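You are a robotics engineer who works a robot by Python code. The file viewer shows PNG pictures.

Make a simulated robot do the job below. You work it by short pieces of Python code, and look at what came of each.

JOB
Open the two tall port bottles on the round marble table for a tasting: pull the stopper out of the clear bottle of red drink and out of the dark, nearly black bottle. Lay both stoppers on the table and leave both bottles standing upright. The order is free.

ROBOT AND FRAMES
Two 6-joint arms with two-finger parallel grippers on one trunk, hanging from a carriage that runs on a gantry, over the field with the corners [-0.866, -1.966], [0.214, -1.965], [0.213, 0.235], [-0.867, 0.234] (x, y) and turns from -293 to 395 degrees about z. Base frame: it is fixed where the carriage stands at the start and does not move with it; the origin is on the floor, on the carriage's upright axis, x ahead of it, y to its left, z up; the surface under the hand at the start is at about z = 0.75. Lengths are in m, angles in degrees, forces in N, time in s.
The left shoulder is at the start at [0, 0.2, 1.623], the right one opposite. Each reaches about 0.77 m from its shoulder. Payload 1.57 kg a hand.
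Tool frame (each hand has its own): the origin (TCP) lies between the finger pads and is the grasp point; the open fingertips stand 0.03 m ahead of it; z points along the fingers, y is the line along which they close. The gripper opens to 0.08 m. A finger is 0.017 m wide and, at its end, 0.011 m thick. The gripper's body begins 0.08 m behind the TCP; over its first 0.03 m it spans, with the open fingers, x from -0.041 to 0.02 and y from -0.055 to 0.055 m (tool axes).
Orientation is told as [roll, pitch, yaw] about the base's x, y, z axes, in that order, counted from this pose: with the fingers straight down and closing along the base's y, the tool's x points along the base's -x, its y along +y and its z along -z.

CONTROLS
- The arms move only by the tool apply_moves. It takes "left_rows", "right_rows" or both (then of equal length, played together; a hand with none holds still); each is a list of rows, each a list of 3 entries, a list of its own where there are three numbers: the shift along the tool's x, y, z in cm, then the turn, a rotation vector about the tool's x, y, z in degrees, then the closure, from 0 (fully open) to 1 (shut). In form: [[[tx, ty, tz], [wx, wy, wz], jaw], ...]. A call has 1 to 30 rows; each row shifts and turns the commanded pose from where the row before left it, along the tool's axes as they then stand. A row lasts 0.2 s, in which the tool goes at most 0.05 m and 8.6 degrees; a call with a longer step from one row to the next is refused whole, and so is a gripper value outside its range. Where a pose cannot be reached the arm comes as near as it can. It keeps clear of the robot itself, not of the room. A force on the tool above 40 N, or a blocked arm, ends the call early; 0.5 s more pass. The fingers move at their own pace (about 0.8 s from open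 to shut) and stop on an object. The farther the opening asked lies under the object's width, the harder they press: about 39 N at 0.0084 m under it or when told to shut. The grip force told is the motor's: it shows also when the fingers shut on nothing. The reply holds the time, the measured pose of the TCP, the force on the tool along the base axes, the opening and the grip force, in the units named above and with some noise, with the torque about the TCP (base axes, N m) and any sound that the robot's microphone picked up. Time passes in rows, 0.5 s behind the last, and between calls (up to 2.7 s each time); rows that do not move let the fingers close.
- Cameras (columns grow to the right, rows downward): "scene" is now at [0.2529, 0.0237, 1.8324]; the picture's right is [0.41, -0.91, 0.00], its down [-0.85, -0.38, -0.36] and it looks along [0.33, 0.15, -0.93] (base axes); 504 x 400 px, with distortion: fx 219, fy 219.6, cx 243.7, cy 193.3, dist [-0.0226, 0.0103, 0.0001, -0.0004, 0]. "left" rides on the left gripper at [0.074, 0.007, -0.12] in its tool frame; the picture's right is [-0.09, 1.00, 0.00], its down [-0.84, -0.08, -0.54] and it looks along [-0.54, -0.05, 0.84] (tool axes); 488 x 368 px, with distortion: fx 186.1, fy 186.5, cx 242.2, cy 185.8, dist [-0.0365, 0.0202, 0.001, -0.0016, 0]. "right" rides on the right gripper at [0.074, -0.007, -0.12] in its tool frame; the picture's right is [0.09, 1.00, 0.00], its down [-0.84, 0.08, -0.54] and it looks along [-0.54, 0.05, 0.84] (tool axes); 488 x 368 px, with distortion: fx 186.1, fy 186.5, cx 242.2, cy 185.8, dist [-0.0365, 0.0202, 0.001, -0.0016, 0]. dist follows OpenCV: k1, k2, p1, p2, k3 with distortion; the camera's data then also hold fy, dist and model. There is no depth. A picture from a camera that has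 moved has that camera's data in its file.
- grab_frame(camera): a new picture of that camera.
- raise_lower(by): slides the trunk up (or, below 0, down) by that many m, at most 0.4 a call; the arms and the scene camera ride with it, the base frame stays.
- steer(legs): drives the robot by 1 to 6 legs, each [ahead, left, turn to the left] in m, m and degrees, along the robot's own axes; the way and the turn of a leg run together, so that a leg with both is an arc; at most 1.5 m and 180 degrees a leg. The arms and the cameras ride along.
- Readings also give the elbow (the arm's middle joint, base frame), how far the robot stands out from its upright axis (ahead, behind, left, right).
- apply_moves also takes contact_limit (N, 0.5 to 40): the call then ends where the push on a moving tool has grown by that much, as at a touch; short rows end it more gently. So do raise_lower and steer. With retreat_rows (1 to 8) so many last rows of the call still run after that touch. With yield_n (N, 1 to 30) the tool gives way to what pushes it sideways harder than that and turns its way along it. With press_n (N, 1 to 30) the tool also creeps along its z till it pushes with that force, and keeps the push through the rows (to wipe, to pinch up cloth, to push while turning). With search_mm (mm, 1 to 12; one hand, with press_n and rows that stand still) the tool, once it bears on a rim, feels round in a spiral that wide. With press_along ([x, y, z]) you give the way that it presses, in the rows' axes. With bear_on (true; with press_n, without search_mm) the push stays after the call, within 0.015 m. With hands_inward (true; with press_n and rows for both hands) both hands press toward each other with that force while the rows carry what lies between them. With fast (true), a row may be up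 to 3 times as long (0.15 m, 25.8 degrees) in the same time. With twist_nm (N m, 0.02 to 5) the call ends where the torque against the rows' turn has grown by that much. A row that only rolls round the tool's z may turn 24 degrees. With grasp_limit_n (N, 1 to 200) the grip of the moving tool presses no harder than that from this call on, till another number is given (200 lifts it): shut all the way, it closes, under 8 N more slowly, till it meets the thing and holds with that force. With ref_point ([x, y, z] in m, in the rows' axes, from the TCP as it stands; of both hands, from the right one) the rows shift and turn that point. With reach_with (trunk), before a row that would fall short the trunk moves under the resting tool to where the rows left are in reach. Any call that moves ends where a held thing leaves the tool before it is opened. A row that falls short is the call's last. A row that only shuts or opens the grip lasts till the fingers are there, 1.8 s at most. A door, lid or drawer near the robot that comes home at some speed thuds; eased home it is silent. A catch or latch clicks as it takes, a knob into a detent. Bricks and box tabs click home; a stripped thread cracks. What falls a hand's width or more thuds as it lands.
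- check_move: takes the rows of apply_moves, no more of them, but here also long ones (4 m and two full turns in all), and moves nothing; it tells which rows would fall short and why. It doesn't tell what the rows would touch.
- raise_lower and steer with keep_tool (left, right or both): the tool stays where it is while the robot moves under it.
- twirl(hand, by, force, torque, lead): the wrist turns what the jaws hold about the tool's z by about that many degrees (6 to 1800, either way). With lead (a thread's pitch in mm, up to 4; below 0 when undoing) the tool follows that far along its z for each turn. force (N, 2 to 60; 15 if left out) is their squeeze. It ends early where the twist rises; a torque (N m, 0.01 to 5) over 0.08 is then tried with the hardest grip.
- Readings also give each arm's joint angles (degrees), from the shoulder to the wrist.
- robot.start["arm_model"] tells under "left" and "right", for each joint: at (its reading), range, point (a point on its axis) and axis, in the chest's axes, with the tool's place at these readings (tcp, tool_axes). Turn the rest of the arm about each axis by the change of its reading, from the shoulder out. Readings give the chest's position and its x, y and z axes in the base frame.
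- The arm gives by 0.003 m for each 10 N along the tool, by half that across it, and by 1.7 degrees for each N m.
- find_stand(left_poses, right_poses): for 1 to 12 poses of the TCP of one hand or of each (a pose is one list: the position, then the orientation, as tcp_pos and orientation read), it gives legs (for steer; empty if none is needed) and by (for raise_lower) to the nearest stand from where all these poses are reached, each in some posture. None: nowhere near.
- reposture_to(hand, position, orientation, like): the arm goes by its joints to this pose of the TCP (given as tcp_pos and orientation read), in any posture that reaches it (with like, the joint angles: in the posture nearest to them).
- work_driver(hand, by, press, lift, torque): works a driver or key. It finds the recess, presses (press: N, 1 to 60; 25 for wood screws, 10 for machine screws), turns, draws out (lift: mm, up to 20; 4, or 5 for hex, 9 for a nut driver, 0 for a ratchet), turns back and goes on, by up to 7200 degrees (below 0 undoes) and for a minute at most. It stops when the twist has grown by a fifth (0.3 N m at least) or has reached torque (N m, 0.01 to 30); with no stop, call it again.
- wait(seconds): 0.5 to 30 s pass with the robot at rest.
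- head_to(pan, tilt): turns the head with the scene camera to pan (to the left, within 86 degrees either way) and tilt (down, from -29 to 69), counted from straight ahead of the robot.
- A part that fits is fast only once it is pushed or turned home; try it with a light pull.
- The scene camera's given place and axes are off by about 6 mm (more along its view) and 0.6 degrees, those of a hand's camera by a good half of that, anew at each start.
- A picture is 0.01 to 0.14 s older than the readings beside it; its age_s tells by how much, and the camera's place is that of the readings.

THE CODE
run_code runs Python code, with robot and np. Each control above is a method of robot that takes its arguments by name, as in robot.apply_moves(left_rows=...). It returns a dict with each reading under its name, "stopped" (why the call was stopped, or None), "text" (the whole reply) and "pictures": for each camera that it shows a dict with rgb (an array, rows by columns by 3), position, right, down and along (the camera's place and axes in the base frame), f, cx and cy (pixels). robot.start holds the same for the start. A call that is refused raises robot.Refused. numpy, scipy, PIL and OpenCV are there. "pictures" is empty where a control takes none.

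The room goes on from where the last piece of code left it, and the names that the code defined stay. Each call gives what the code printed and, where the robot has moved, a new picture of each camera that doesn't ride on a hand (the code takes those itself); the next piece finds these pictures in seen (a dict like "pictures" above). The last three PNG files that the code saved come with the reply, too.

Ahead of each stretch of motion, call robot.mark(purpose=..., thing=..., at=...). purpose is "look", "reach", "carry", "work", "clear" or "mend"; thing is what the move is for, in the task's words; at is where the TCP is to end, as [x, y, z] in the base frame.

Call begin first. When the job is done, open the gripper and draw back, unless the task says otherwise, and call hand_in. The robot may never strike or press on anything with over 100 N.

Request:
begin()

```text
The code runs in /workdir/runs/start0.
time_s: 0.0
left_tcp_pos: [0.4187, 0.1991, 0.9997]
left_orientation: [0.0, -28.6, 0.0]
left_force: [-1.0, -0.4, -0.5]
left_ft_torque: [0.0, 0.0, 0.0]
left_opening: 0.0799
left_gripper_force: 0.0
left_joint angles: [0.0, 18.2, 0.0, 41.3, 0.0, -30.9, 0.0]
left_elbow: [0.1243, 0.2007, 1.3473]
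right_tcp_pos: [0.3328, -0.0459, 1.0002]
right_orientation: [0.0, 0.1, 0.1]
right_force: [-0.2, -0.5, -0.3]
right_ft_torque: [0.0, 0.0, 0.02]
right_opening: 0.0801
right_gripper_force: 0.1
right_joint angles: [-24.8, 33.1, 0.0, 21.9, 0.0, -55.0, 24.8]
right_elbow: [0.1762, -0.1183, 1.3853]
trunk travel left (down, up): [-0.622, 0.014]
robot x, y, heading: [0.0025, -0.0004, 0.1]
stands out: [0.442, 0.094, 0.263, 0.283]
chest position: [-0.0003, -0.0015, 1.622]
chest axes: [[1.0, 0.0, 0.0], [0.0, 1.0, 0.0], [0.0, 0.0, 1.0]]
head pan, tilt: [24.1, 68.8]
at 0 s; pictures: scene
```

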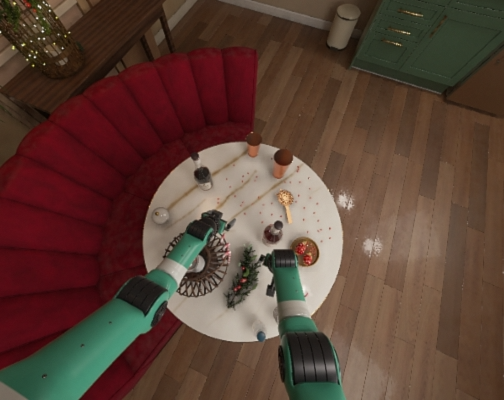

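```python
import numpy as np, cv2
from PIL import Image
print(robot.start.keys())
for k,v in robot.start.items():
    if k not in('pictures','text'): print(k, v)
p=robot.start['pictures']['scene']
print({k:v for k,v in p.items() if k!='rgb'})
def save(rgb,name,box=None,s=3):
    im=Image.fromarray(rgb)
    if box: im=im.crop(box)
    im=im.resize((im.width*s,im.height*s),Image.LANCZOS); im.save(name)
save(p['rgb'],'a.png',(130,115,360,350),5)
L=robot.grab_frame(camera='left'); R=robot.grab_frame(camera='right')
print(L.keys())
save(L['pictures']['left']['rgb'],'l.png',s=2); save(R['pictures']['right']['rgb'],'r.png',s=2)
```

```text
dict_keys(['stopped', 'text', 'time_s', 'left_tcp_pos', 'left_orientation', 'left_force', 'left_ft_torque', 'left_opening', 'left_gripper_force', 'left_joint angles', 'left_elbow', 'right_tcp_pos', 'right_orientation', 'right_force', 'right_ft_torque', 'right_opening', 'right_gripper_force', 'right_joint angles', 'right_elbow', 'trunk travel left (down, up)', 'robot x, y, heading', 'stands out', 'chest position', 'chest axes', 'head pan, tilt', 'pictures', 'arm_model'])
stopped None
time_s 0.0
left_tcp_pos [0.4187, 0.1991, 0.9997]
left_orientation [0.0, -28.6, 0.0]
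left_force [-1.0, -0.4, -0.5]
left_ft_torque [0.0, 0.0, 0.0]
left_opening 0.0799
left_gripper_force 0.0
left_joint angles [0.0, 18.2, 0.0, 41.3, 0.0, -30.9, 0.0]
left_elbow [0.1243, 0.2007, 1.3473]
right_tcp_pos [0.3328, -0.0459, 1.0002]
right_orientation [0.0, 0.1, 0.1]
right_force [-0.2, -0.5, -0.3]
right_ft_torque [0.0, 0.0, 0.02]
right_opening 0.0801
right_gripper_force 0.1
right_joint angles [-24.8, 33.1, 0.0, 21.9, 0.0, -55.0, 24.8]
right_elbow [0.1762, -0.1183, 1.3853]
trunk travel left (down, up) [-0.622, 0.014]
robot x, y, heading [0.0025, -0.0004, 0.1]
stands out [0.442, 0.094, 0.263, 0.283]
chest position [-0.0003, -0.0015, 1.622]
chest axes [[1.0, 0.0, 0.0], [0.0, 1.0, 0.0], [0.0, 0.0, 1.0]]
head pan, tilt [24.1, 68.8]
arm_model {'left': {'at': [0.0, 18.21, 0.0, 41.31, 0.03, -30.87, -0.04], 'range': [[-107.0, 107.0], [-66.0, 124.0], [0.0, 0.0], [2.0, 147.0], [-164.0, 164.0], [-55.0, 115.0], [-172.0, 172.0]], 'point': [[0.0, 0.1996, 0.0952], [0.0, 0.1996, 0.0], [0.0284, 0.1996, -0.0863], [0.1264, 0.1996, -0.2773], [0.1743, 0.1996, -0.3442], [0.3121, 0.1996, -0.4253], [0.3456, 0.1996, -0.4867]], 'axis': [[0.0, 0.0, 1.0], [0.0, -1.0, 0.0], [0.0, 0.0, 0.0], [0.0, -1.0, 0.0], [-0.8618, 0.0, 0.5072], [0.0003, -1.0, 0.0004], [-0.4794, 0.0002, 0.8776]], 'slides': [False, False, False, False, False, False, False], 'tcp': [0.4199, 0.1995, -0.6228], 'tool_axes': [[-0.8776, 0.0002, -0.4794], [0.0003, 1.0, -0.0001], [0.4794, -0.0002, -0.8776]]}, 'right': {'at': [-24.79, 33.1, 0.0, 21.9, 0.0, -55.0, 24.79], 'range': [[-107.0, 107.0], [-66.0, 124.0], [0.0, 0.0], [2.0, 147.0], [-164.0, 164.0], [-55.0, 115.0], [-172.0, 172.0]], 'point': [[0.0, -0.1996, 0.0952], [0.0, -0.1996, 0.0], [0.0451, -0.1788, -0.0761], [0.1756, -0.1185, -0.2355], [0.2141, -0.1006, -0.306], [0.333, -0.0457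, -0.3977], [0.333, -0.0457, -0.4677]], 'axis': [[0.0, 0.0, -1.0], [0.4194, -0.9078, 0.0], [0.0, 0.0, 0.0], [0.4194, -0.9078, 0.0], [0.7437, 0.3435, -0.5735], [0.4194, -0.9078, 0.0001], [0.0, 0.0, -1.0]], 'slides': [False, False, False, False, False, False, False], 'tcp': [0.333, -0.0457, -0.6227], 'tool_axes': [[-1.0, -0.0001, 0.0], [-0.0001, 1.0, 0.0], [0.0, 0.0, -1.0]]}}
{'position': array([0.2529, 0.0237, 1.8324]), 'right': array([ 0.4087, -0.9127,  0.    ]), 'down': array([-0.8506, -0.381 , -0.3624]), 'along': array([ 0.3307,  0.1481, -0.932 ]), 'f': 219.0, 'cx': 243.7, 'cy': 193.3, 'fy': 219.6, 'dist': array([-0.0226,  0.0103,  0.0001, -0.0004,  0.    ]), 'model': 'radial', 'age_s': 0.108}
dict_keys(['stopped', 'text', 'taken', 'pictures'])
at 0 s; pictures: a.png, l.png, r.png
```

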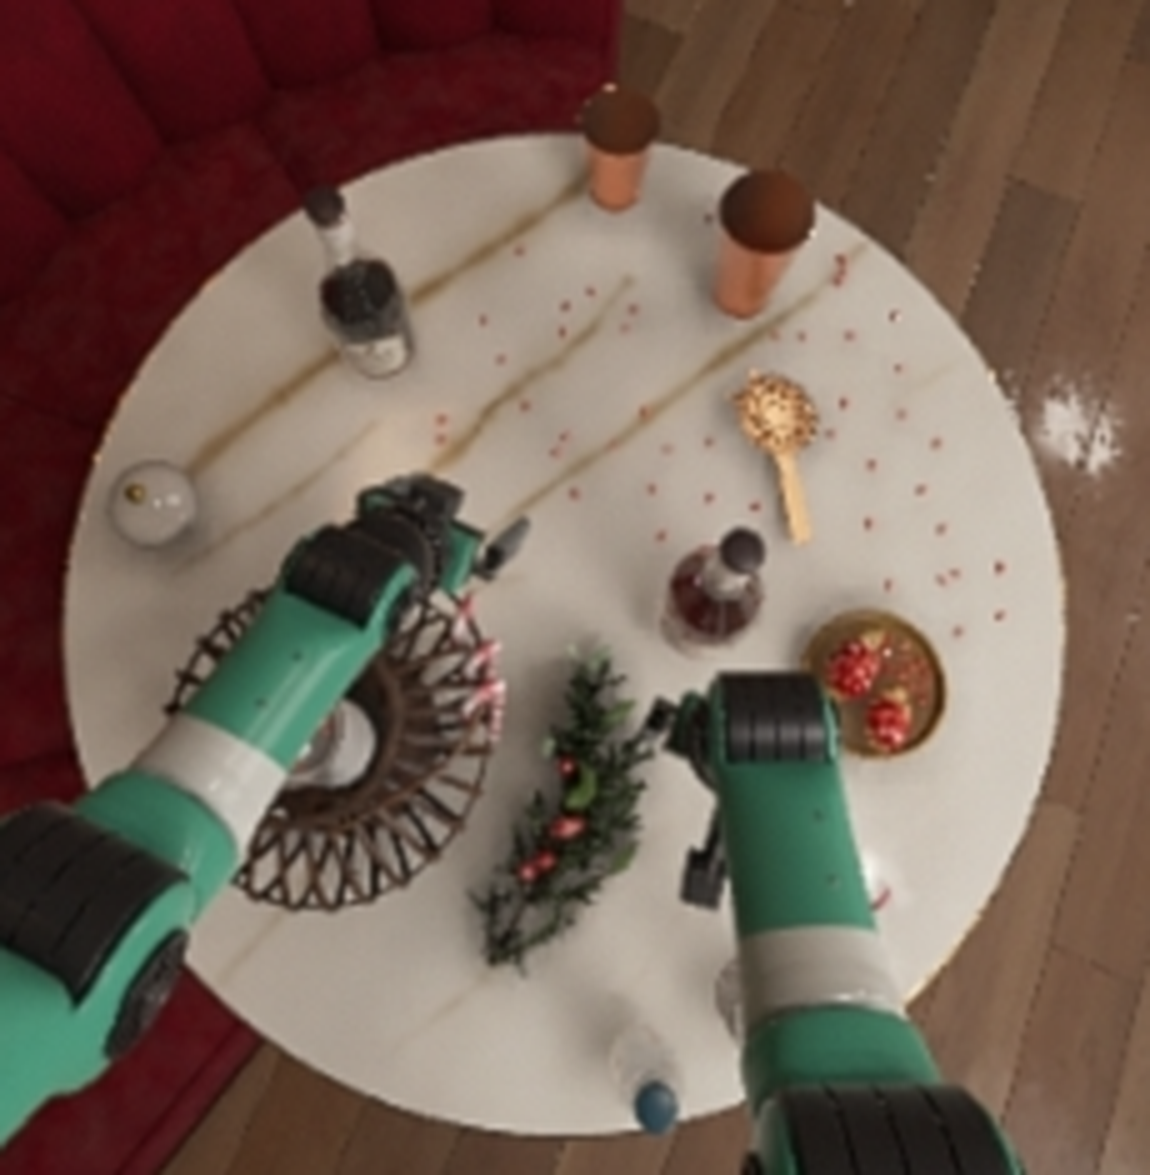

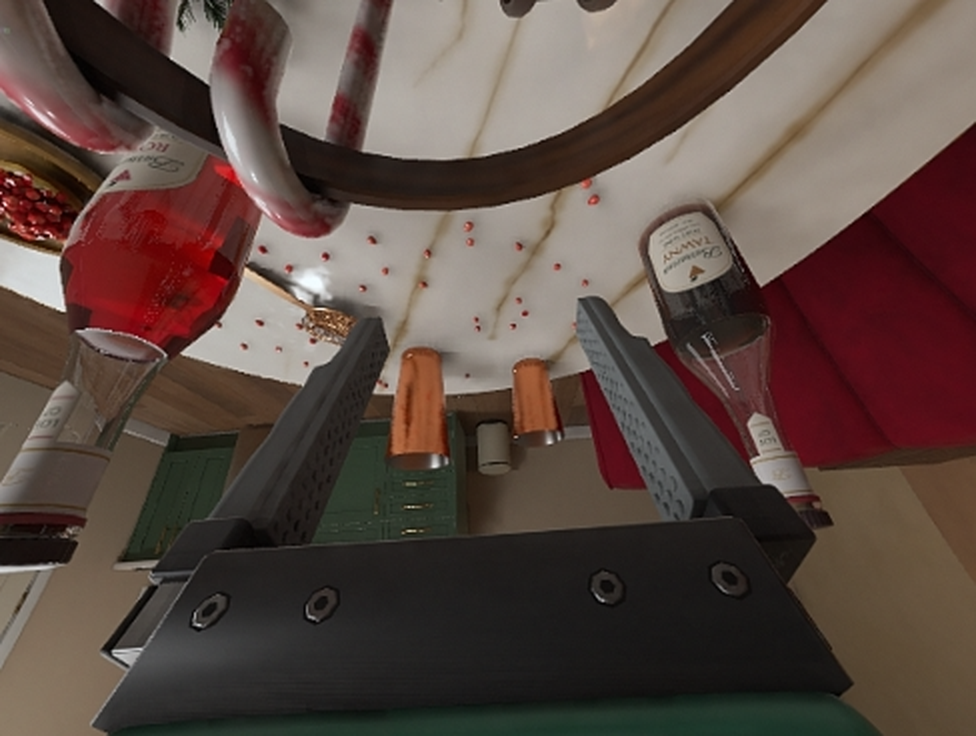

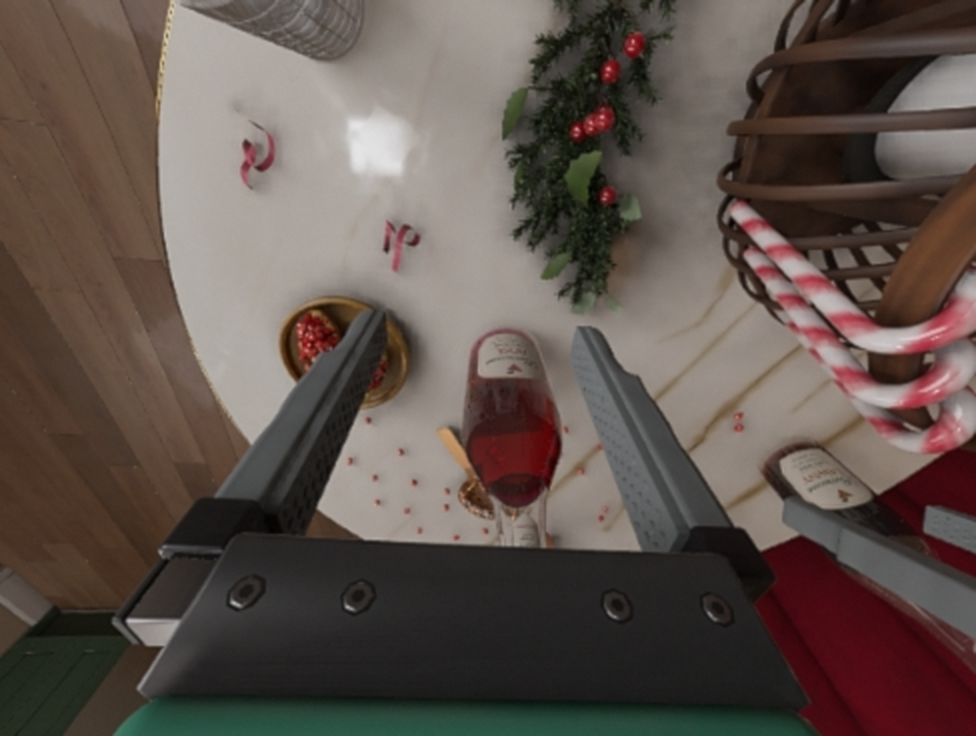

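```python
from scipy.spatial.transform import Rotation as Rot
S=robot.grab_frame(camera='scene')['pictures']['scene']
Lp=L['pictures']['left']; Rp=R['pictures']['right']
def K(p): return np.array([[p['f'],0,p['cx']],[0,p.get('fy',p['f']),p['cy']],[0,0,1.]])
def Rc(p): return np.array([p['right'],p['down'],p['along']]).T
def ray(p,uv):
    n=cv2.undistortPointsIter(np.array([[uv]],float),K(p),np.array(p['dist'],float),None,None,(3,100,1e-9))[0,0]
    d=Rc(p)@np.array([n[0],n[1],1.]); return np.array(p['position']),d/np.linalg.norm(d)
def onz(p,uv,z):
    o,d=ray(p,uv); return o+d*(z-o[2])/d[2]
def proj(p,X):
    X=np.atleast_2d(X).astype(float); c=(X-p['position'])@Rc(p)
    return cv2.projectPoints(c,np.zeros(3),np.zeros(3),K(p),np.array(p['dist'],float))[0][:,0]
def tri(obs):
    A=np.zeros((3,3));b=np.zeros(3)
    for p,uv in obs:
        o,d=ray(p,uv);M=np.eye(3)-np.outer(d,d);A+=M;b+=M@o
    X=np.linalg.solve(A,b)
    return X,[np.round(proj(p,X)[0]-uv,1) for p,uv in obs]
def crop(p,name,box,s=8,grid=10):
    im=Image.fromarray(p['rgb']).crop(box); im=im.resize((im.width*s,im.height*s),Image.BICUBIC)
    a=np.array(im).copy()
    for u in range((box[0]//grid+1)*grid,box[2],grid):
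        x=int((u-box[0]+.5)*s); cv2.line(a,(x,0),(x,8),(0,255,255),1); cv2.putText(a,str(u),(x-12,20),0,0.4,(0,255,255),1)
    for v in range((box[1]//grid+1)*grid,box[3],grid):
        y=int((v-box[1]+.5)*s); cv2.line(a,(0,y),(8,y),(0,255,255),1); cv2.putText(a,str(v),(10,y+4),0,0.4,(0,255,255),1)
    Image.fromarray(a).save(name)
for n,p in (('S',S),('L',Lp),('R',Rp)): print(n,{k:v for k,v in p.items() if k!='rgb'})
crop(S,'a.png',(175,140,305,255),8)
crop(Lp,'l.png',(0,50,150,300),5)
crop(Lp,'r.png',(300,85,440,280),6)
```

```text
S {'position': array([0.2529, 0.0237, 1.8324]), 'right': array([ 0.4087, -0.9127,  0.    ]), 'down': array([-0.8506, -0.381 , -0.3624]), 'along': array([ 0.3307,  0.1481, -0.932 ]), 'f': 219.0, 'cx': 243.7, 'cy': 193.3, 'fy': 219.6, 'dist': array([-0.0226,  0.0103,  0.0001, -0.0004,  0.    ]), 'model': 'radial', 'age_s': 0.108}
L {'position': array([0.2964, 0.2059, 1.0718]), 'right': array([0.0816, 0.9957, 0.0438]), 'down': array([ 0.475 , -0.0775,  0.8766]), 'along': array([ 0.8762, -0.0507, -0.4793]), 'f': 186.1, 'cx': 242.2, 'cy': 185.8, 'fy': 186.5, 'dist': array([-0.0365,  0.0202,  0.001 , -0.0016,  0.    ]), 'model': 'radial', 'age_s': 0.11}
R {'position': array([ 0.259 , -0.0518,  1.1208]), 'right': array([-0.093 ,  0.9956,  0.0011]), 'down': array([0.8366, 0.0776, 0.5422]), 'along': array([ 0.5398,  0.0513, -0.8403]), 'f': 186.1, 'cx': 242.2, 'cy': 185.8, 'fy': 186.5, 'dist': array([-0.0365,  0.0202,  0.001 , -0.0016,  0.    ]), 'model': 'radial', 'age_s': 0.124}
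at 0 s; pictures: a.png, l.png, r.png
```

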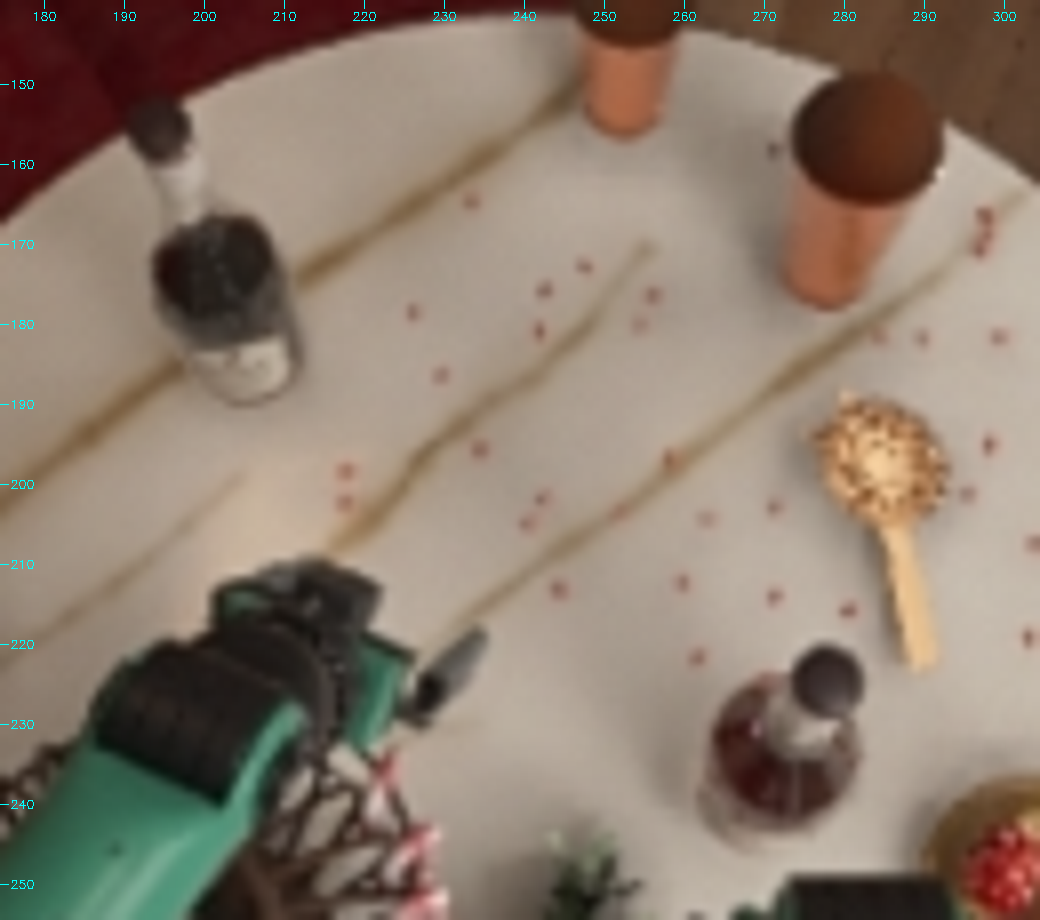

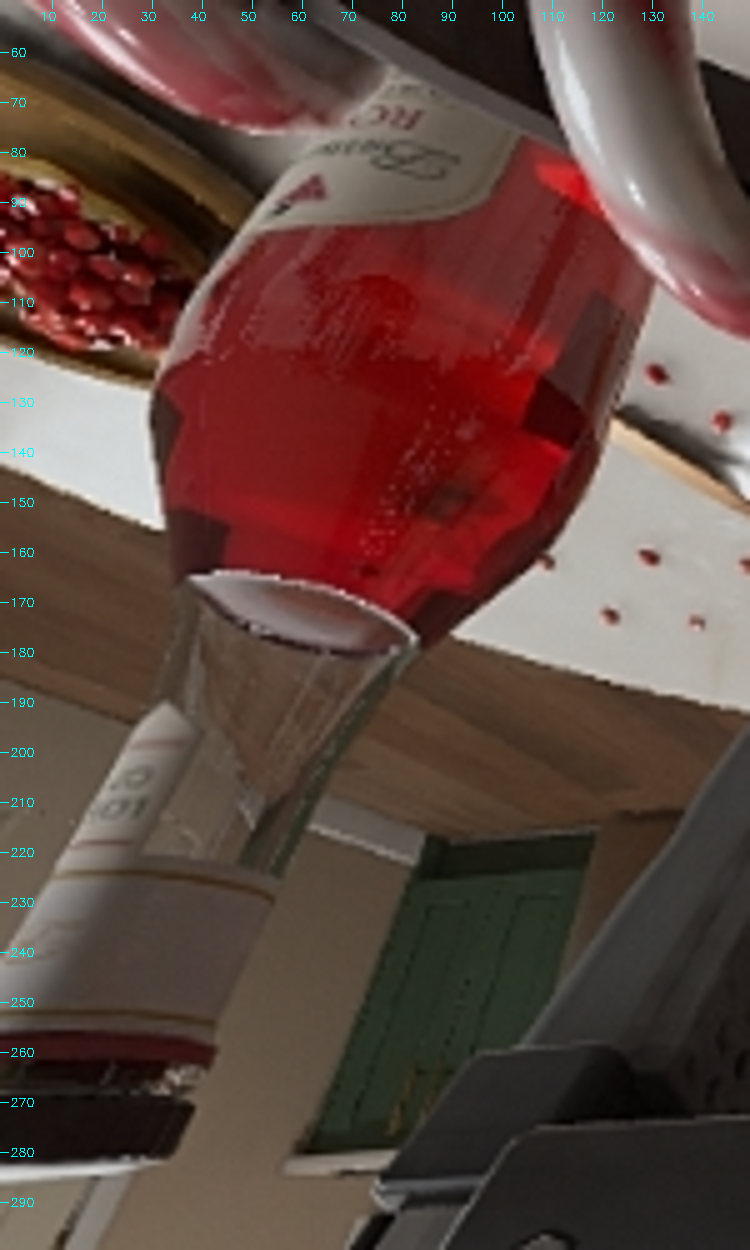

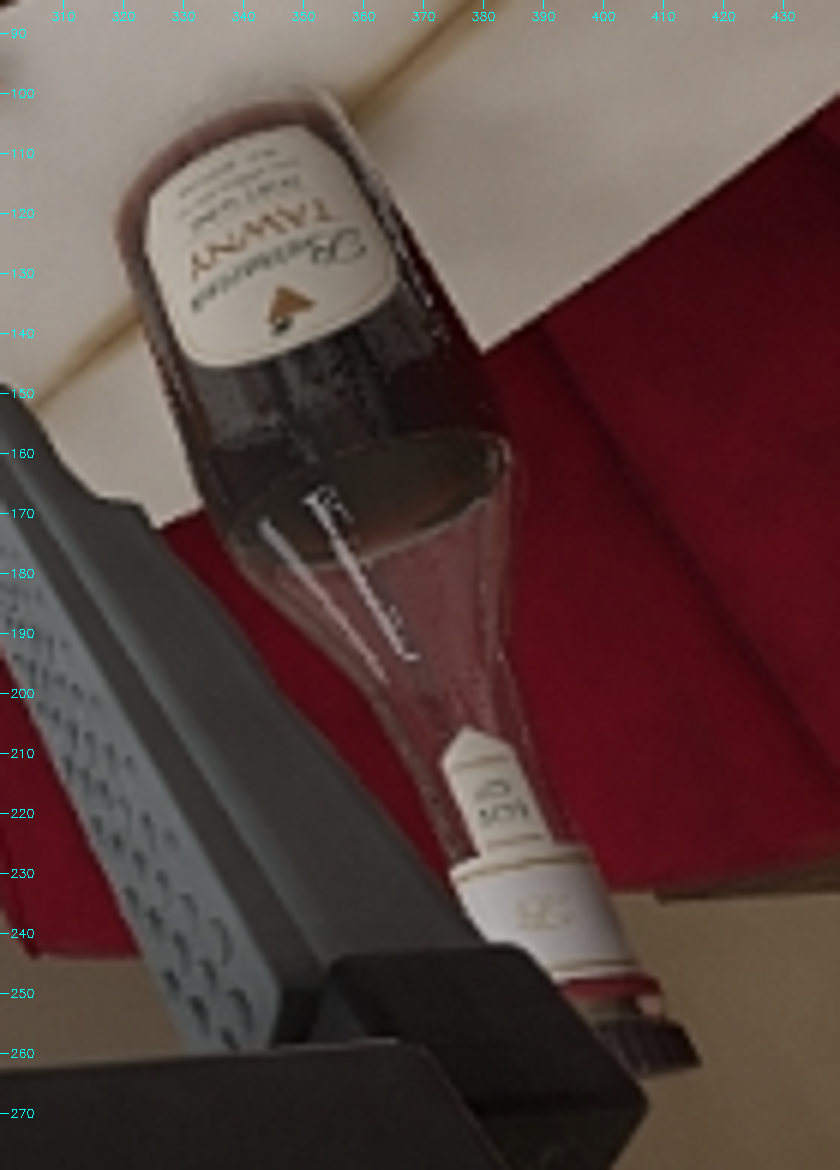

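```python
print('red top',tri([(S,(277.8,224.3)),(Lp,(10,282))]))
print('dark top',tri([(S,(194.3,155.3)),(Lp,(405,263))]))
# table seeds
print('seed',tri([(S,(217.7,198.3)),(Lp,(296.5,99.7)),(Rp,(369.5,214))]))
print('seed',tri([(S,(217.7,202.2)),(Lp,(293.5,91.7)),(Rp,(369.5,208.5))]))
print('red label mark',tri([(Lp,(60,88)),(Rp,(257,183))]))
print('dark label mark',tri([(Lp,(347,135)),(Rp,(422,248))]))
for n,uv in dict(redbase=(270.5,238),darkbase=(205.5,183.5),cup1=(253,152),cup2=(278,173),orn=(162,216),dish=(305,252),scoop=(285,197),scoopend=(289.5,223),water=(259,328),basket=(198,263),green0=(248,245),green1=(231,308)).items():
    print(n,onz(S,uv,0.75).round(3))
# table outline
pts=[(143,240),(150,205),(175,168),(215,146),(245,141.5),(290,156),(328,190),(343,235),(336,275),(312,315),(245,342),(200,332),(168,308)]
P=np.array([onz(S,u,0.75) for u in pts])[:,:2]
A=np.c_[2*P,np.ones(len(P))]; s=np.linalg.lstsq(A,(P**2).sum(1),rcond=None)[0]; print(s[:2],np.sqrt(s[2]+s[:2]@s[:2]))
# orthophoto
def ortho(p,z,name,x0=-0.05,x1=1.05,y0=-0.45,y1=0.65,res=0.001):
    xs=np.arange(x1,x0,-res); ys=np.arange(y1,y0,-res)
    X,Y=np.meshgrid(xs,ys,indexing='ij'); W=np.c_[X.ravel(),Y.ravel(),np.full(X.size,z)]
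    uv=proj(p,W).reshape(len(xs),len(ys),2).astype(np.float32)
    a=cv2.remap(p['rgb'],uv[...,0],uv[...,1],cv2.INTER_CUBIC)
    for x in np.arange(np.ceil(x0*10)/10,x1,0.1):
        r=int((x1-x)/res); cv2.line(a,(0,r),(a.shape[1],r),(0,200,255),1); cv2.putText(a,'%.1f'%x,(2,r-3),0,0.5,(0,255,255),1)
    for y in np.arange(np.ceil(y0*10)/10,y1,0.1):
        c=int((y1-y)/res); cv2.line(a,(c,0),(c,a.shape[0]),(0,200,255),1); cv2.putText(a,'%.1f'%y,(c+2,14),0,0.5,(0,255,255),1)
    Image.fromarray(a).save(name)
ortho(S,0.75,'a.png')
save(np.ascontiguousarray(Rp['rgb'][::-1,::-1]),'r.png',s=3)
save(np.ascontiguousarray(Lp['rgb'][::-1,::-1]),'l.png',s=3)
```

```text
red top (array([ 0.46781782, -0.01490433,  1.05781701]), [array([0.1, 0.4]), array([2.2, 0.2])])
dark top (array([0.59558043, 0.40713872, 1.05243173]), [array([-1.8,  0.1]), array([-6.5, -0.3])])
seed (array([0.55022448, 0.30992692, 0.75285623]), [array([-0.7,  0.6]), array([0.5, 2.8]), array([-1.7, -0.8])])
seed (array([0.53076879, 0.30009116, 0.75436324]), [array([-0.7,  0.6]), array([0.2, 3.1]), array([-1.5, -0.8])])
red label mark (array([ 0.41749003, -0.01164577,  0.85689961]), [array([1.3, 2.6]), array([ 0.2, -1.6])])
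dark label mark (array([0.5546225 , 0.380245  , 0.85012194]), [array([-0. ,  2.5]), array([-0.5, -2. ])])
redbase [ 0.476 -0.021  0.75 ]
darkbase [0.604 0.407 0.75 ]
cup1 [0.89  0.251 0.75 ]
cup2 [0.823 0.072 0.75 ]
orn [0.353 0.526 0.75 ]
dish [ 0.482 -0.198  0.75 ]
scoop [ 0.707 -0.012  0.75 ]
scoopend [ 0.585 -0.081  0.75 ]
water [ 0.098 -0.118  0.75 ]
basket [0.227 0.249 0.75 ]
green0 [0.4   0.067 0.75 ]
green1 [0.118 0.025 0.75 ]
[0.47377053 0.12854838] 0.49579566687813803
at 0 s; pictures: a.png, r.png, l.png
```

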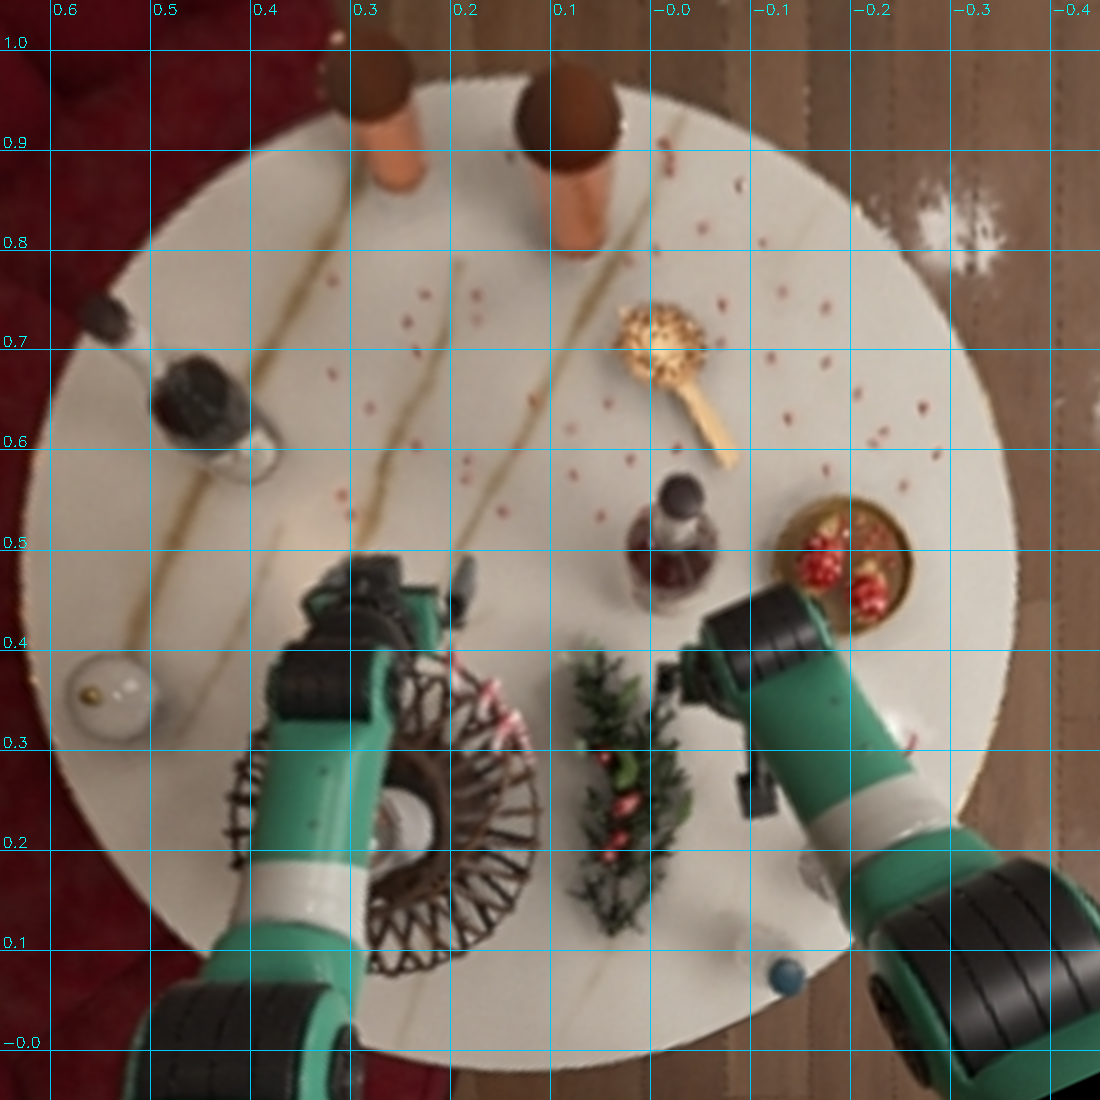

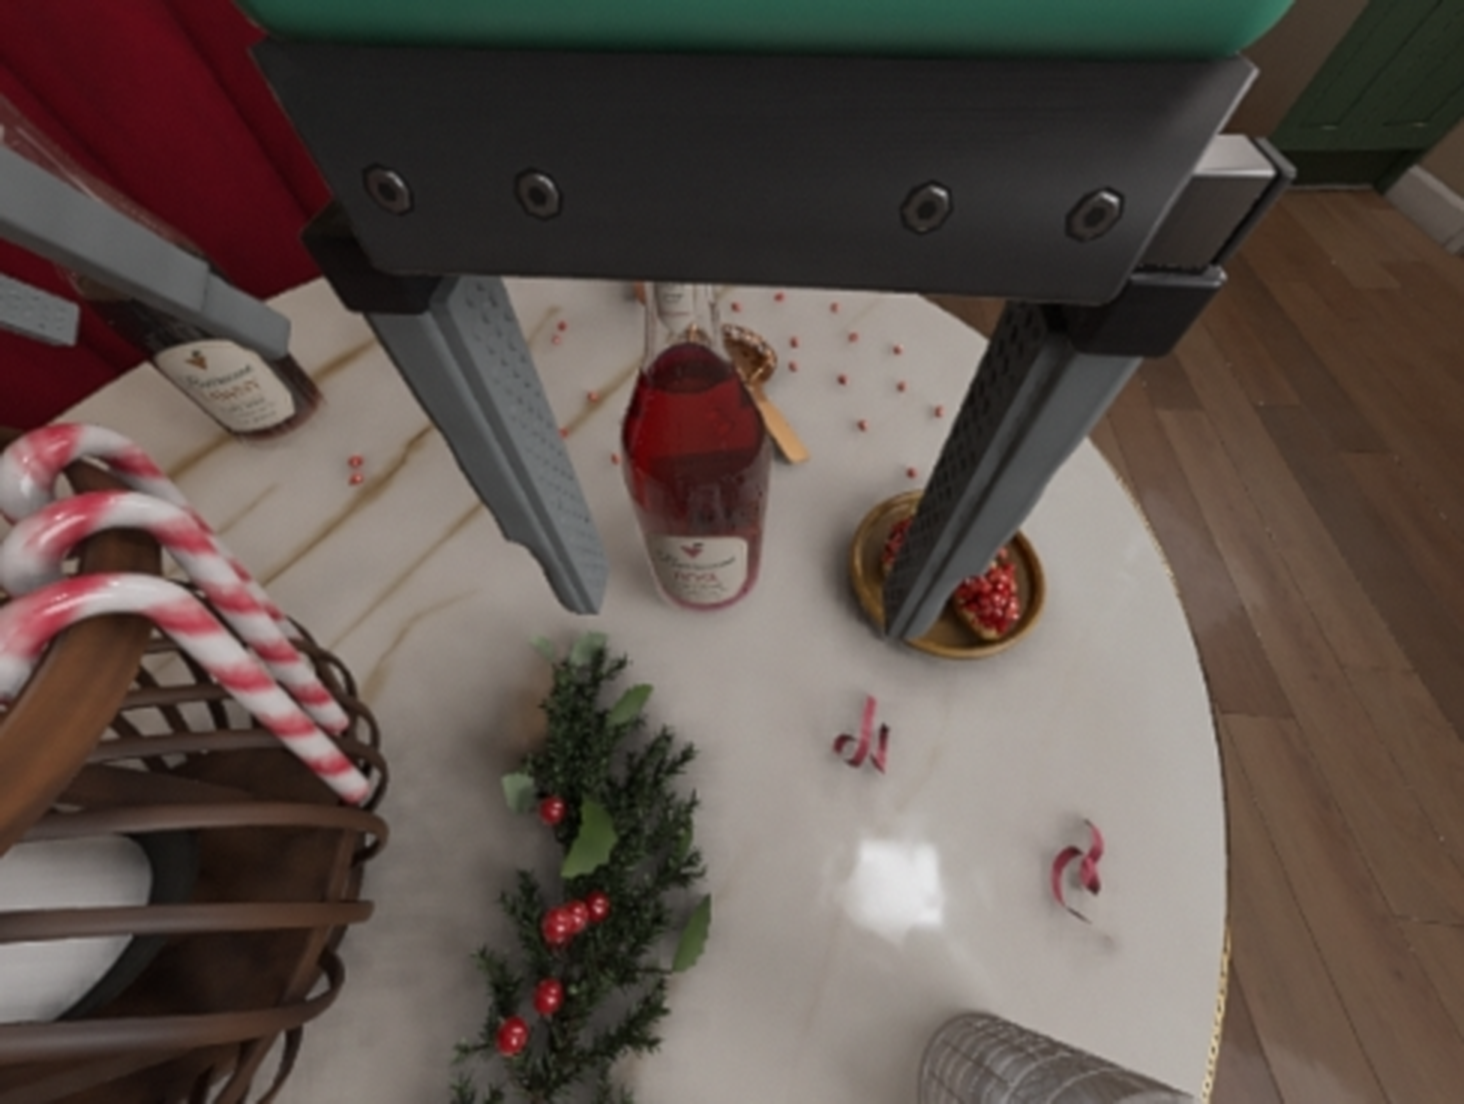

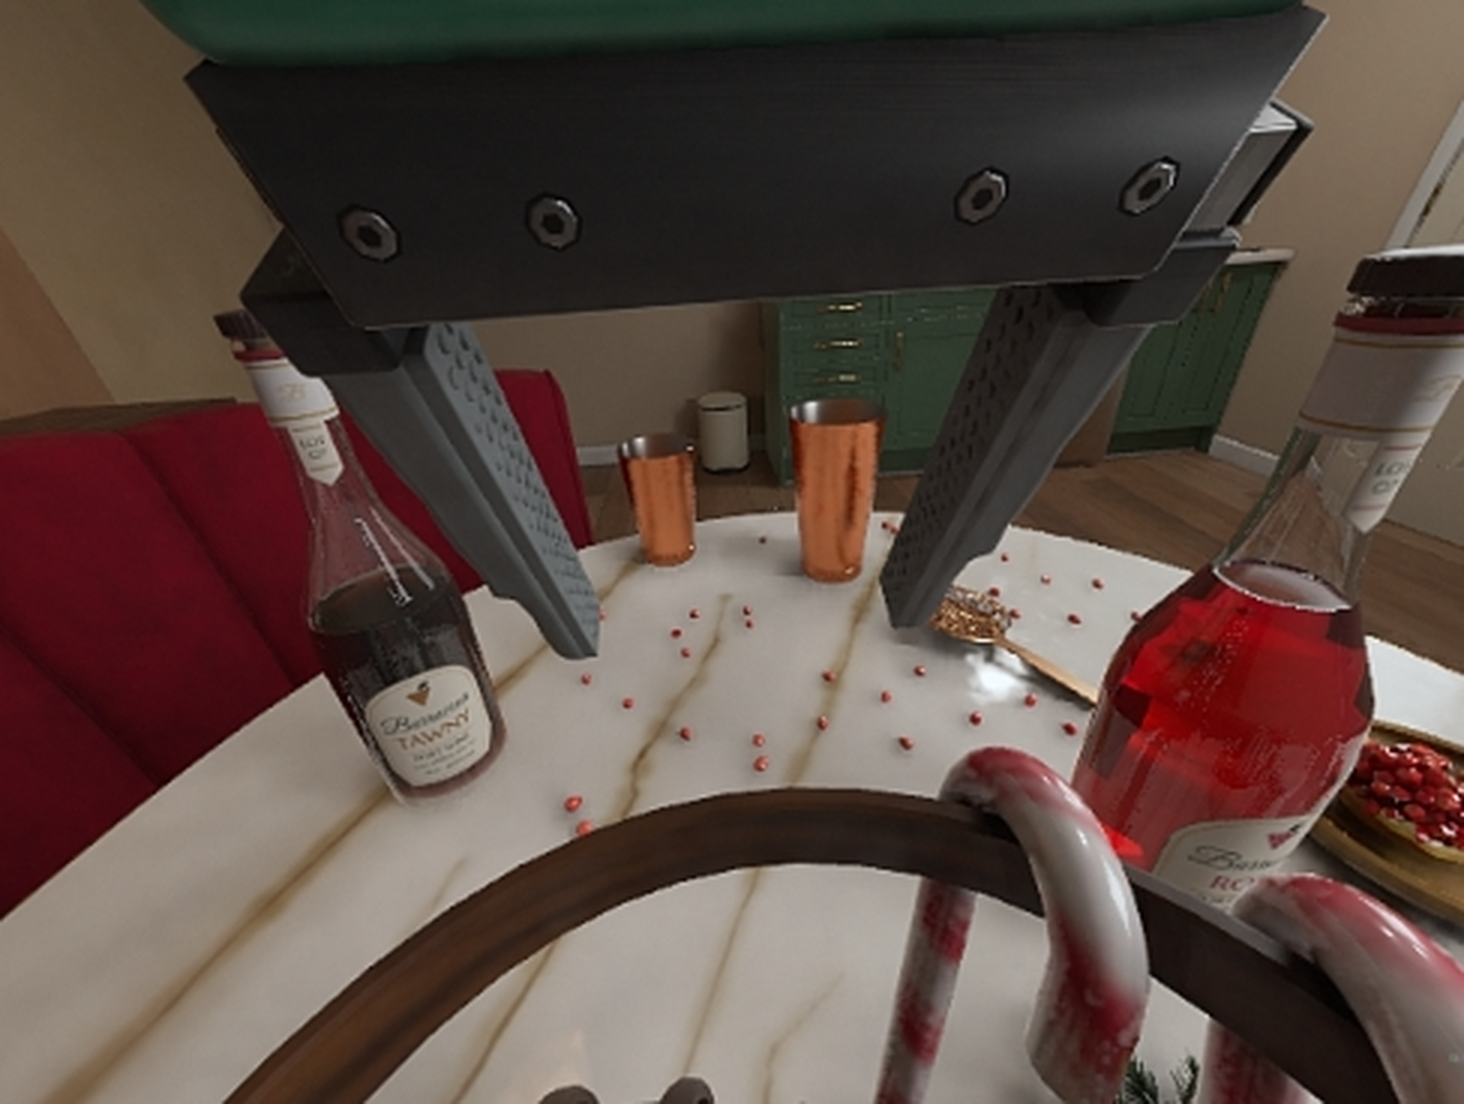

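```python
def sil(p,uv,c):
    o,d=ray(p,uv); t=-((o[:2]-c)@d[:2])/(d[:2]@d[:2]); X=o+t*d
    r=np.cross(np.r_[d[:2]/np.linalg.norm(d[:2]),0],np.r_[X[:2]-c,0])[2]
    return round(X[2],4),round(r,4)
cr=np.array([0.468,-0.015]); cd=np.array([0.592,0.405])
print('red L')
for uv in [(33,281),(38.5,270),(39,265),(42.5,262),(43.5,257),(55,229),(56,224),(66,205),(82,181),(100,168),(118,145),(130,110),(0,240),(12,222),(30,192),(35,167),(30,132),(36,110),(52,88)]:
    print(uv,sil(Lp,uv,cr))
print('dark L')
for uv in [(416,261.5),(413,255),(410,252),(409,248),(398,226),(388,205),(384,190),(385,162),(378,141),(358,104),(375,230),(368,210),(358,197),(338,178),(330,158),(319,124)]:
    print(uv,sil(Lp,uv,cd))
print('red R')
for uv in [(487-622/3,367-440/3),(487-770/3,367-440/3),(487-646/3,367-300/3),(487-719/3,367-300/3),(487-652/3,367-570/3),(487-760/3,367-570/3)]:
    print(np.round(uv),sil(Rp,uv,cr))
crop(Rp,'r.png',(350,0,488,250),5)
crop(Lp,'l.png',(0,0,430,130),3,20)
crop(S,'a.png',(155,215,245,305),10)
```

```text
red L
(33, 281) (np.float64(1.0576), np.float64(0.0119))
(38.5, 270) (np.float64(1.0483), np.float64(0.012))
(39, 265) (np.float64(1.0439), np.float64(0.0108))
(42.5, 262) (np.float64(1.0412), np.float64(0.0122))
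(43.5, 257) (np.float64(1.0366), np.float64(0.0112))
(55, 229) (np.float64(1.0085), np.float64(0.0101))
(56, 224) (np.float64(1.0031), np.float64(0.0091))
(66, 205) (np.float64(0.9806), np.float64(0.0101))
(82, 181) (np.float64(0.947), np.float64(0.0147))
(100, 168) (np.float64(0.9227), np.float64(0.0268))
(118, 145) (np.float64(0.8777), np.float64(0.037))
(130, 110) (np.float64(0.801), np.float64(0.0359))
(0, 240) (np.float64(1.0235), np.float64(-0.0204))
(12, 222) (np.float64(1.0067), np.float64(-0.0201))
(30, 192) (np.float64(0.9746), np.float64(-0.0203))
(35, 167) (np.float64(0.9464), np.float64(-0.0267))
(30, 132) (np.float64(0.9093), np.float64(-0.0439))
(36, 110) (np.float64(0.8798), np.float64(-0.0498))
(52, 88) (np.float64(0.8385), np.float64(-0.0501))
dark L
(416, 261.5) (np.float64(1.053), np.float64(0.0188))
(413, 255) (np.float64(1.0447), np.float64(0.0189))
(410, 252) (np.float64(1.0406), np.float64(0.0172))
(409, 248) (np.float64(1.0354), np.float64(0.0181))
(398, 226) (np.float64(1.0038), np.float64(0.0171))
(388, 205) (np.float64(0.97), np.float64(0.0165))
(384, 190) (np.float64(0.9447), np.float64(0.02))
(385, 162) (np.float64(0.899), np.float64(0.0378))
(378, 141) (np.float64(0.8559), np.float64(0.0426))
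(358, 104) (np.float64(0.7556), np.float64(0.0418))
(375, 230) (np.float64(1.0036), np.float64(-0.0127))
(368, 210) (np.float64(0.9704), np.float64(-0.0118))
(358, 197) (np.float64(0.9446), np.float64(-0.0188))
(338, 178) (np.float64(0.8994), np.float64(-0.0391))
(330, 158) (np.float64(0.8516), np.float64(-0.0412))
(319, 124) (np.float64(0.7561), np.float64(-0.04))
red R
[280. 220.] (np.float64(0.9093), np.float64(0.0425))
[230. 220.] (np.float64(0.9), np.float64(-0.0361))
[272. 267.] (np.float64(0.983), np.float64(0.0198))
[247. 267.] (np.float64(0.9804), np.float64(-0.0105))
[270. 177.] (np.float64(0.7777), np.float64(0.0435))
[234. 177.] (np.float64(0.7619), np.float64(-0.036))
at 0 s; pictures: r.png, l.png, a.png
```

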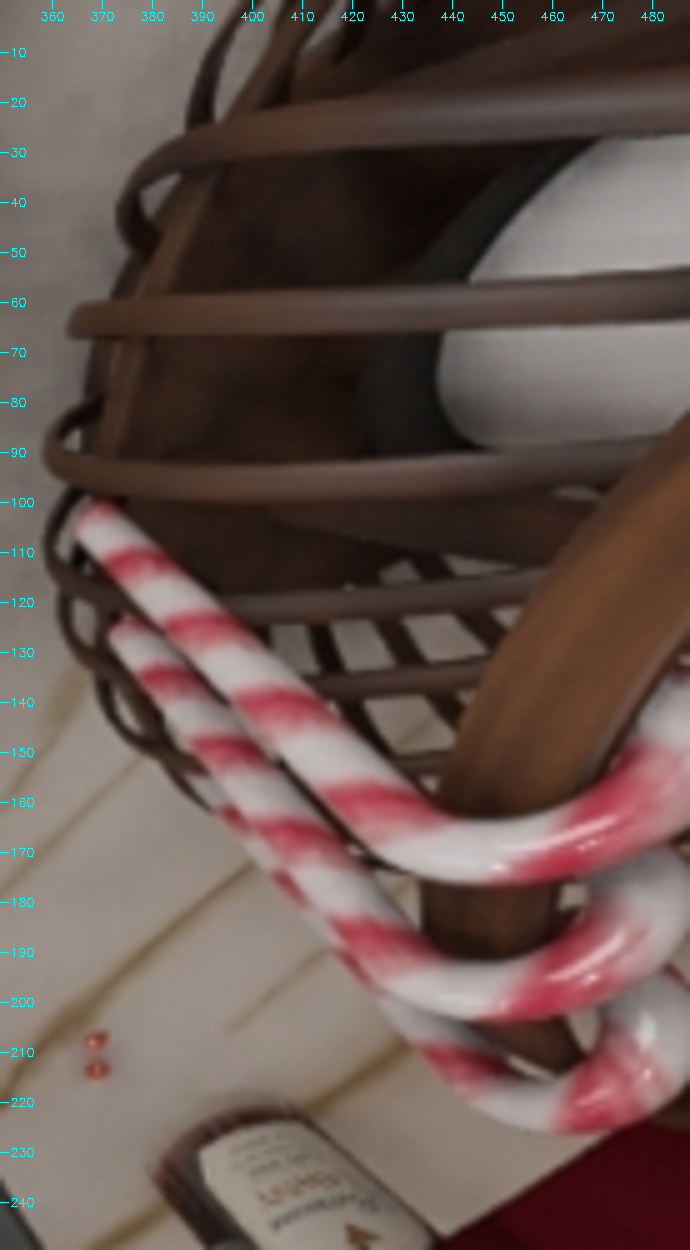

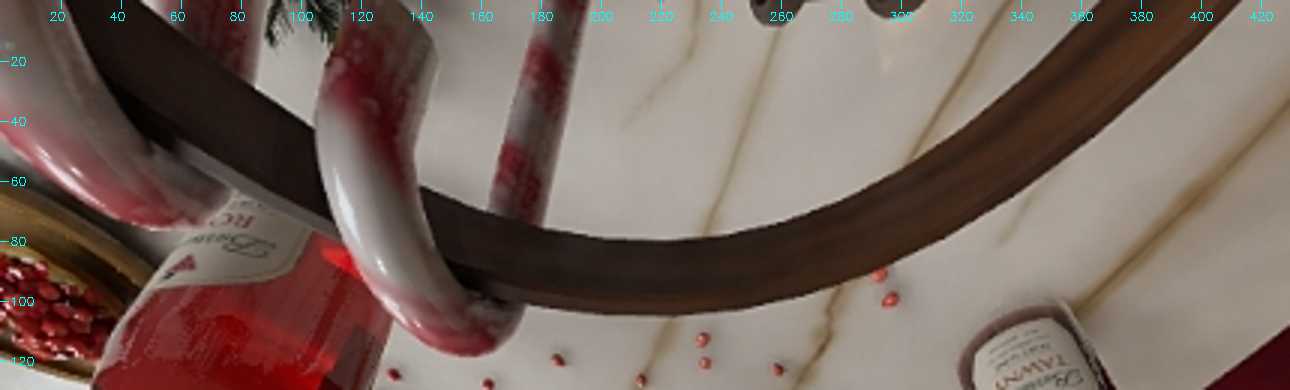

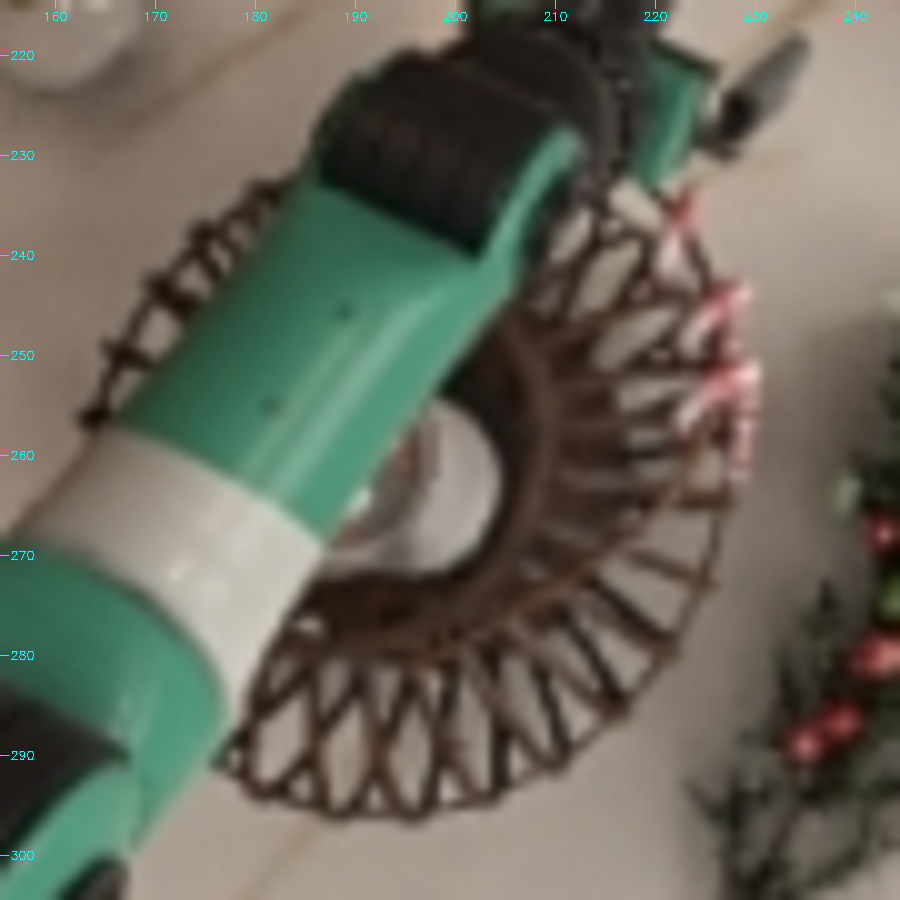

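```python
print(tri([(Lp,(150,108)),(Rp,(466,221)),(S,(222.5,236))]))
print(tri([(Lp,(45,62)),(Rp,(455,198)),(S,(226.5,245))]))
print(tri([(Rp,(450,170)),(S,(227.5,252.5))]))
for z in (0.98,1.0,1.02):
    print(z)
    for uv in [(40,20),(100,55),(180,88),(220,92),(260,88),(320,60),(390,0)]:
        print('  L',uv,onz(Lp,uv,z).round(3))
    for uv in [(487,105),(465,135),(448,165),(448,185),(458,208)]:
        print('  R',uv,onz(Rp,uv,z).round(3))
    for uv in [(225,250),(221,265),(212,274),(200,279),(188,280)]:
        print('  S',uv,onz(S,uv,z).round(3))
for z in (0.85,0.9,0.95):
    P=np.array([onz(S,u,z) for u in [(163,256),(170,243),(180,233),(227,264),(222,280),(210,292),(196,297),(180,294)]])[:,:2]
    A=np.c_[2*P,np.ones(len(P))]; s=np.linalg.lstsq(A,(P**2).sum(1),rcond=None)[0]; print(z,s[:2],np.sqrt(s[2]+s[:2]@s[:2]))
```

```text
(array([0.35546447, 0.15999947, 0.99658793]), [array([1.8, 7.6]), array([-2.8, -2.2]), array([-0.5,  0.4])])
(array([0.33177731, 0.13207284, 0.99675387]), [array([ 3.8, 10.9]), array([-2.4, -2.5]), array([-0.6,  0.3])])
(array([0.31035171, 0.11548246, 0.99485555]), [array([-0.2,  0.1]), array([-0.,  0.])])
0.98
  L (40, 20) [0.322 0.132 0.98 ]
  L (100, 55) [0.335 0.144 0.98 ]
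  L (180, 88) [0.353 0.173 0.98 ]
  L (220, 92) [0.358 0.193 0.98 ]
  L (260, 88) [0.358 0.214 0.98 ]
  L (320, 60) [0.347 0.243 0.98 ]
  L (390, 0) [0.328 0.263 0.98 ]
  R (487, 105) [0.266 0.123 0.98 ]
  R (465, 135) [0.287 0.125 0.98 ]
  R (448, 165) [0.312 0.13  0.98 ]
  R (448, 185) [0.331 0.144 0.98 ]
  R (458, 208) [0.355 0.173 0.98 ]
  S (225, 250) [0.316 0.13  0.98 ]
  S (221, 265) [0.261 0.12  0.98 ]
  S (212, 274) [0.219 0.136 0.98 ]
  S (200, 279) [0.186 0.168 0.98 ]
  S (188, 280) [0.165 0.206 0.98 ]
1.0
  L (40, 20) [0.317 0.148 1.   ]
  L (100, 55) [0.326 0.158 1.   ]
  L (180, 88) [0.341 0.18  1.   ]
  L (220, 92) [0.345 0.196 1.   ]
  L (260, 88) [0.345 0.213 1.   ]
  L (320, 60) [0.336 0.235 1.   ]
  L (390, 0) [0.321 0.251 1.   ]
  R (487, 105) [0.265 0.098 1.   ]
  R (465, 135) [0.283 0.1   1.   ]
  R (448, 165) [0.304 0.104 1.   ]
  R (448, 185) [0.321 0.117 1.   ]
  R (458, 208) [0.342 0.141 1.   ]
  S (225, 250) [0.314 0.127 1.   ]
  S (221, 265) [0.261 0.117 1.   ]
  S (212, 274) [0.22  0.133 1.   ]
  S (200, 279) [0.188 0.164 1.   ]
  S (188, 280) [0.167 0.202 1.   ]
1.02
  L (40, 20) [0.311 0.164 1.02 ]
  L (100, 55) [0.318 0.171 1.02 ]
  L (180, 88) [0.329 0.187 1.02 ]
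  L (220, 92) [0.331 0.199 1.02 ]
  L (260, 88) [0.331 0.211 1.02 ]
  L (320, 60) [0.325 0.227 1.02 ]
  L (390, 0) [0.314 0.238 1.02 ]
  R (487, 105) [0.264 0.073 1.02 ]
  R (465, 135) [0.279 0.074 1.02 ]
  R (448, 165) [0.297 0.078 1.02 ]
  R (448, 185) [0.31  0.089 1.02 ]
  R (458, 208) [0.328 0.109 1.02 ]
  S (225, 250) [0.313 0.125 1.02 ]
  S (221, 265) [0.261 0.115 1.02 ]
  S (212, 274) [0.221 0.131 1.02 ]
  S (200, 279) [0.189 0.161 1.02 ]
  S (188, 280) [0.169 0.197 1.02 ]
0.85 [0.23068696 0.2443489 ] 0.14110064607190198
0.9 [0.23181751 0.2331188 ] 0.1339192206814346
0.95 [0.23294806 0.22188871] 0.12673779529096738
at 0 s; pictures: none, as the robot has not moved
```

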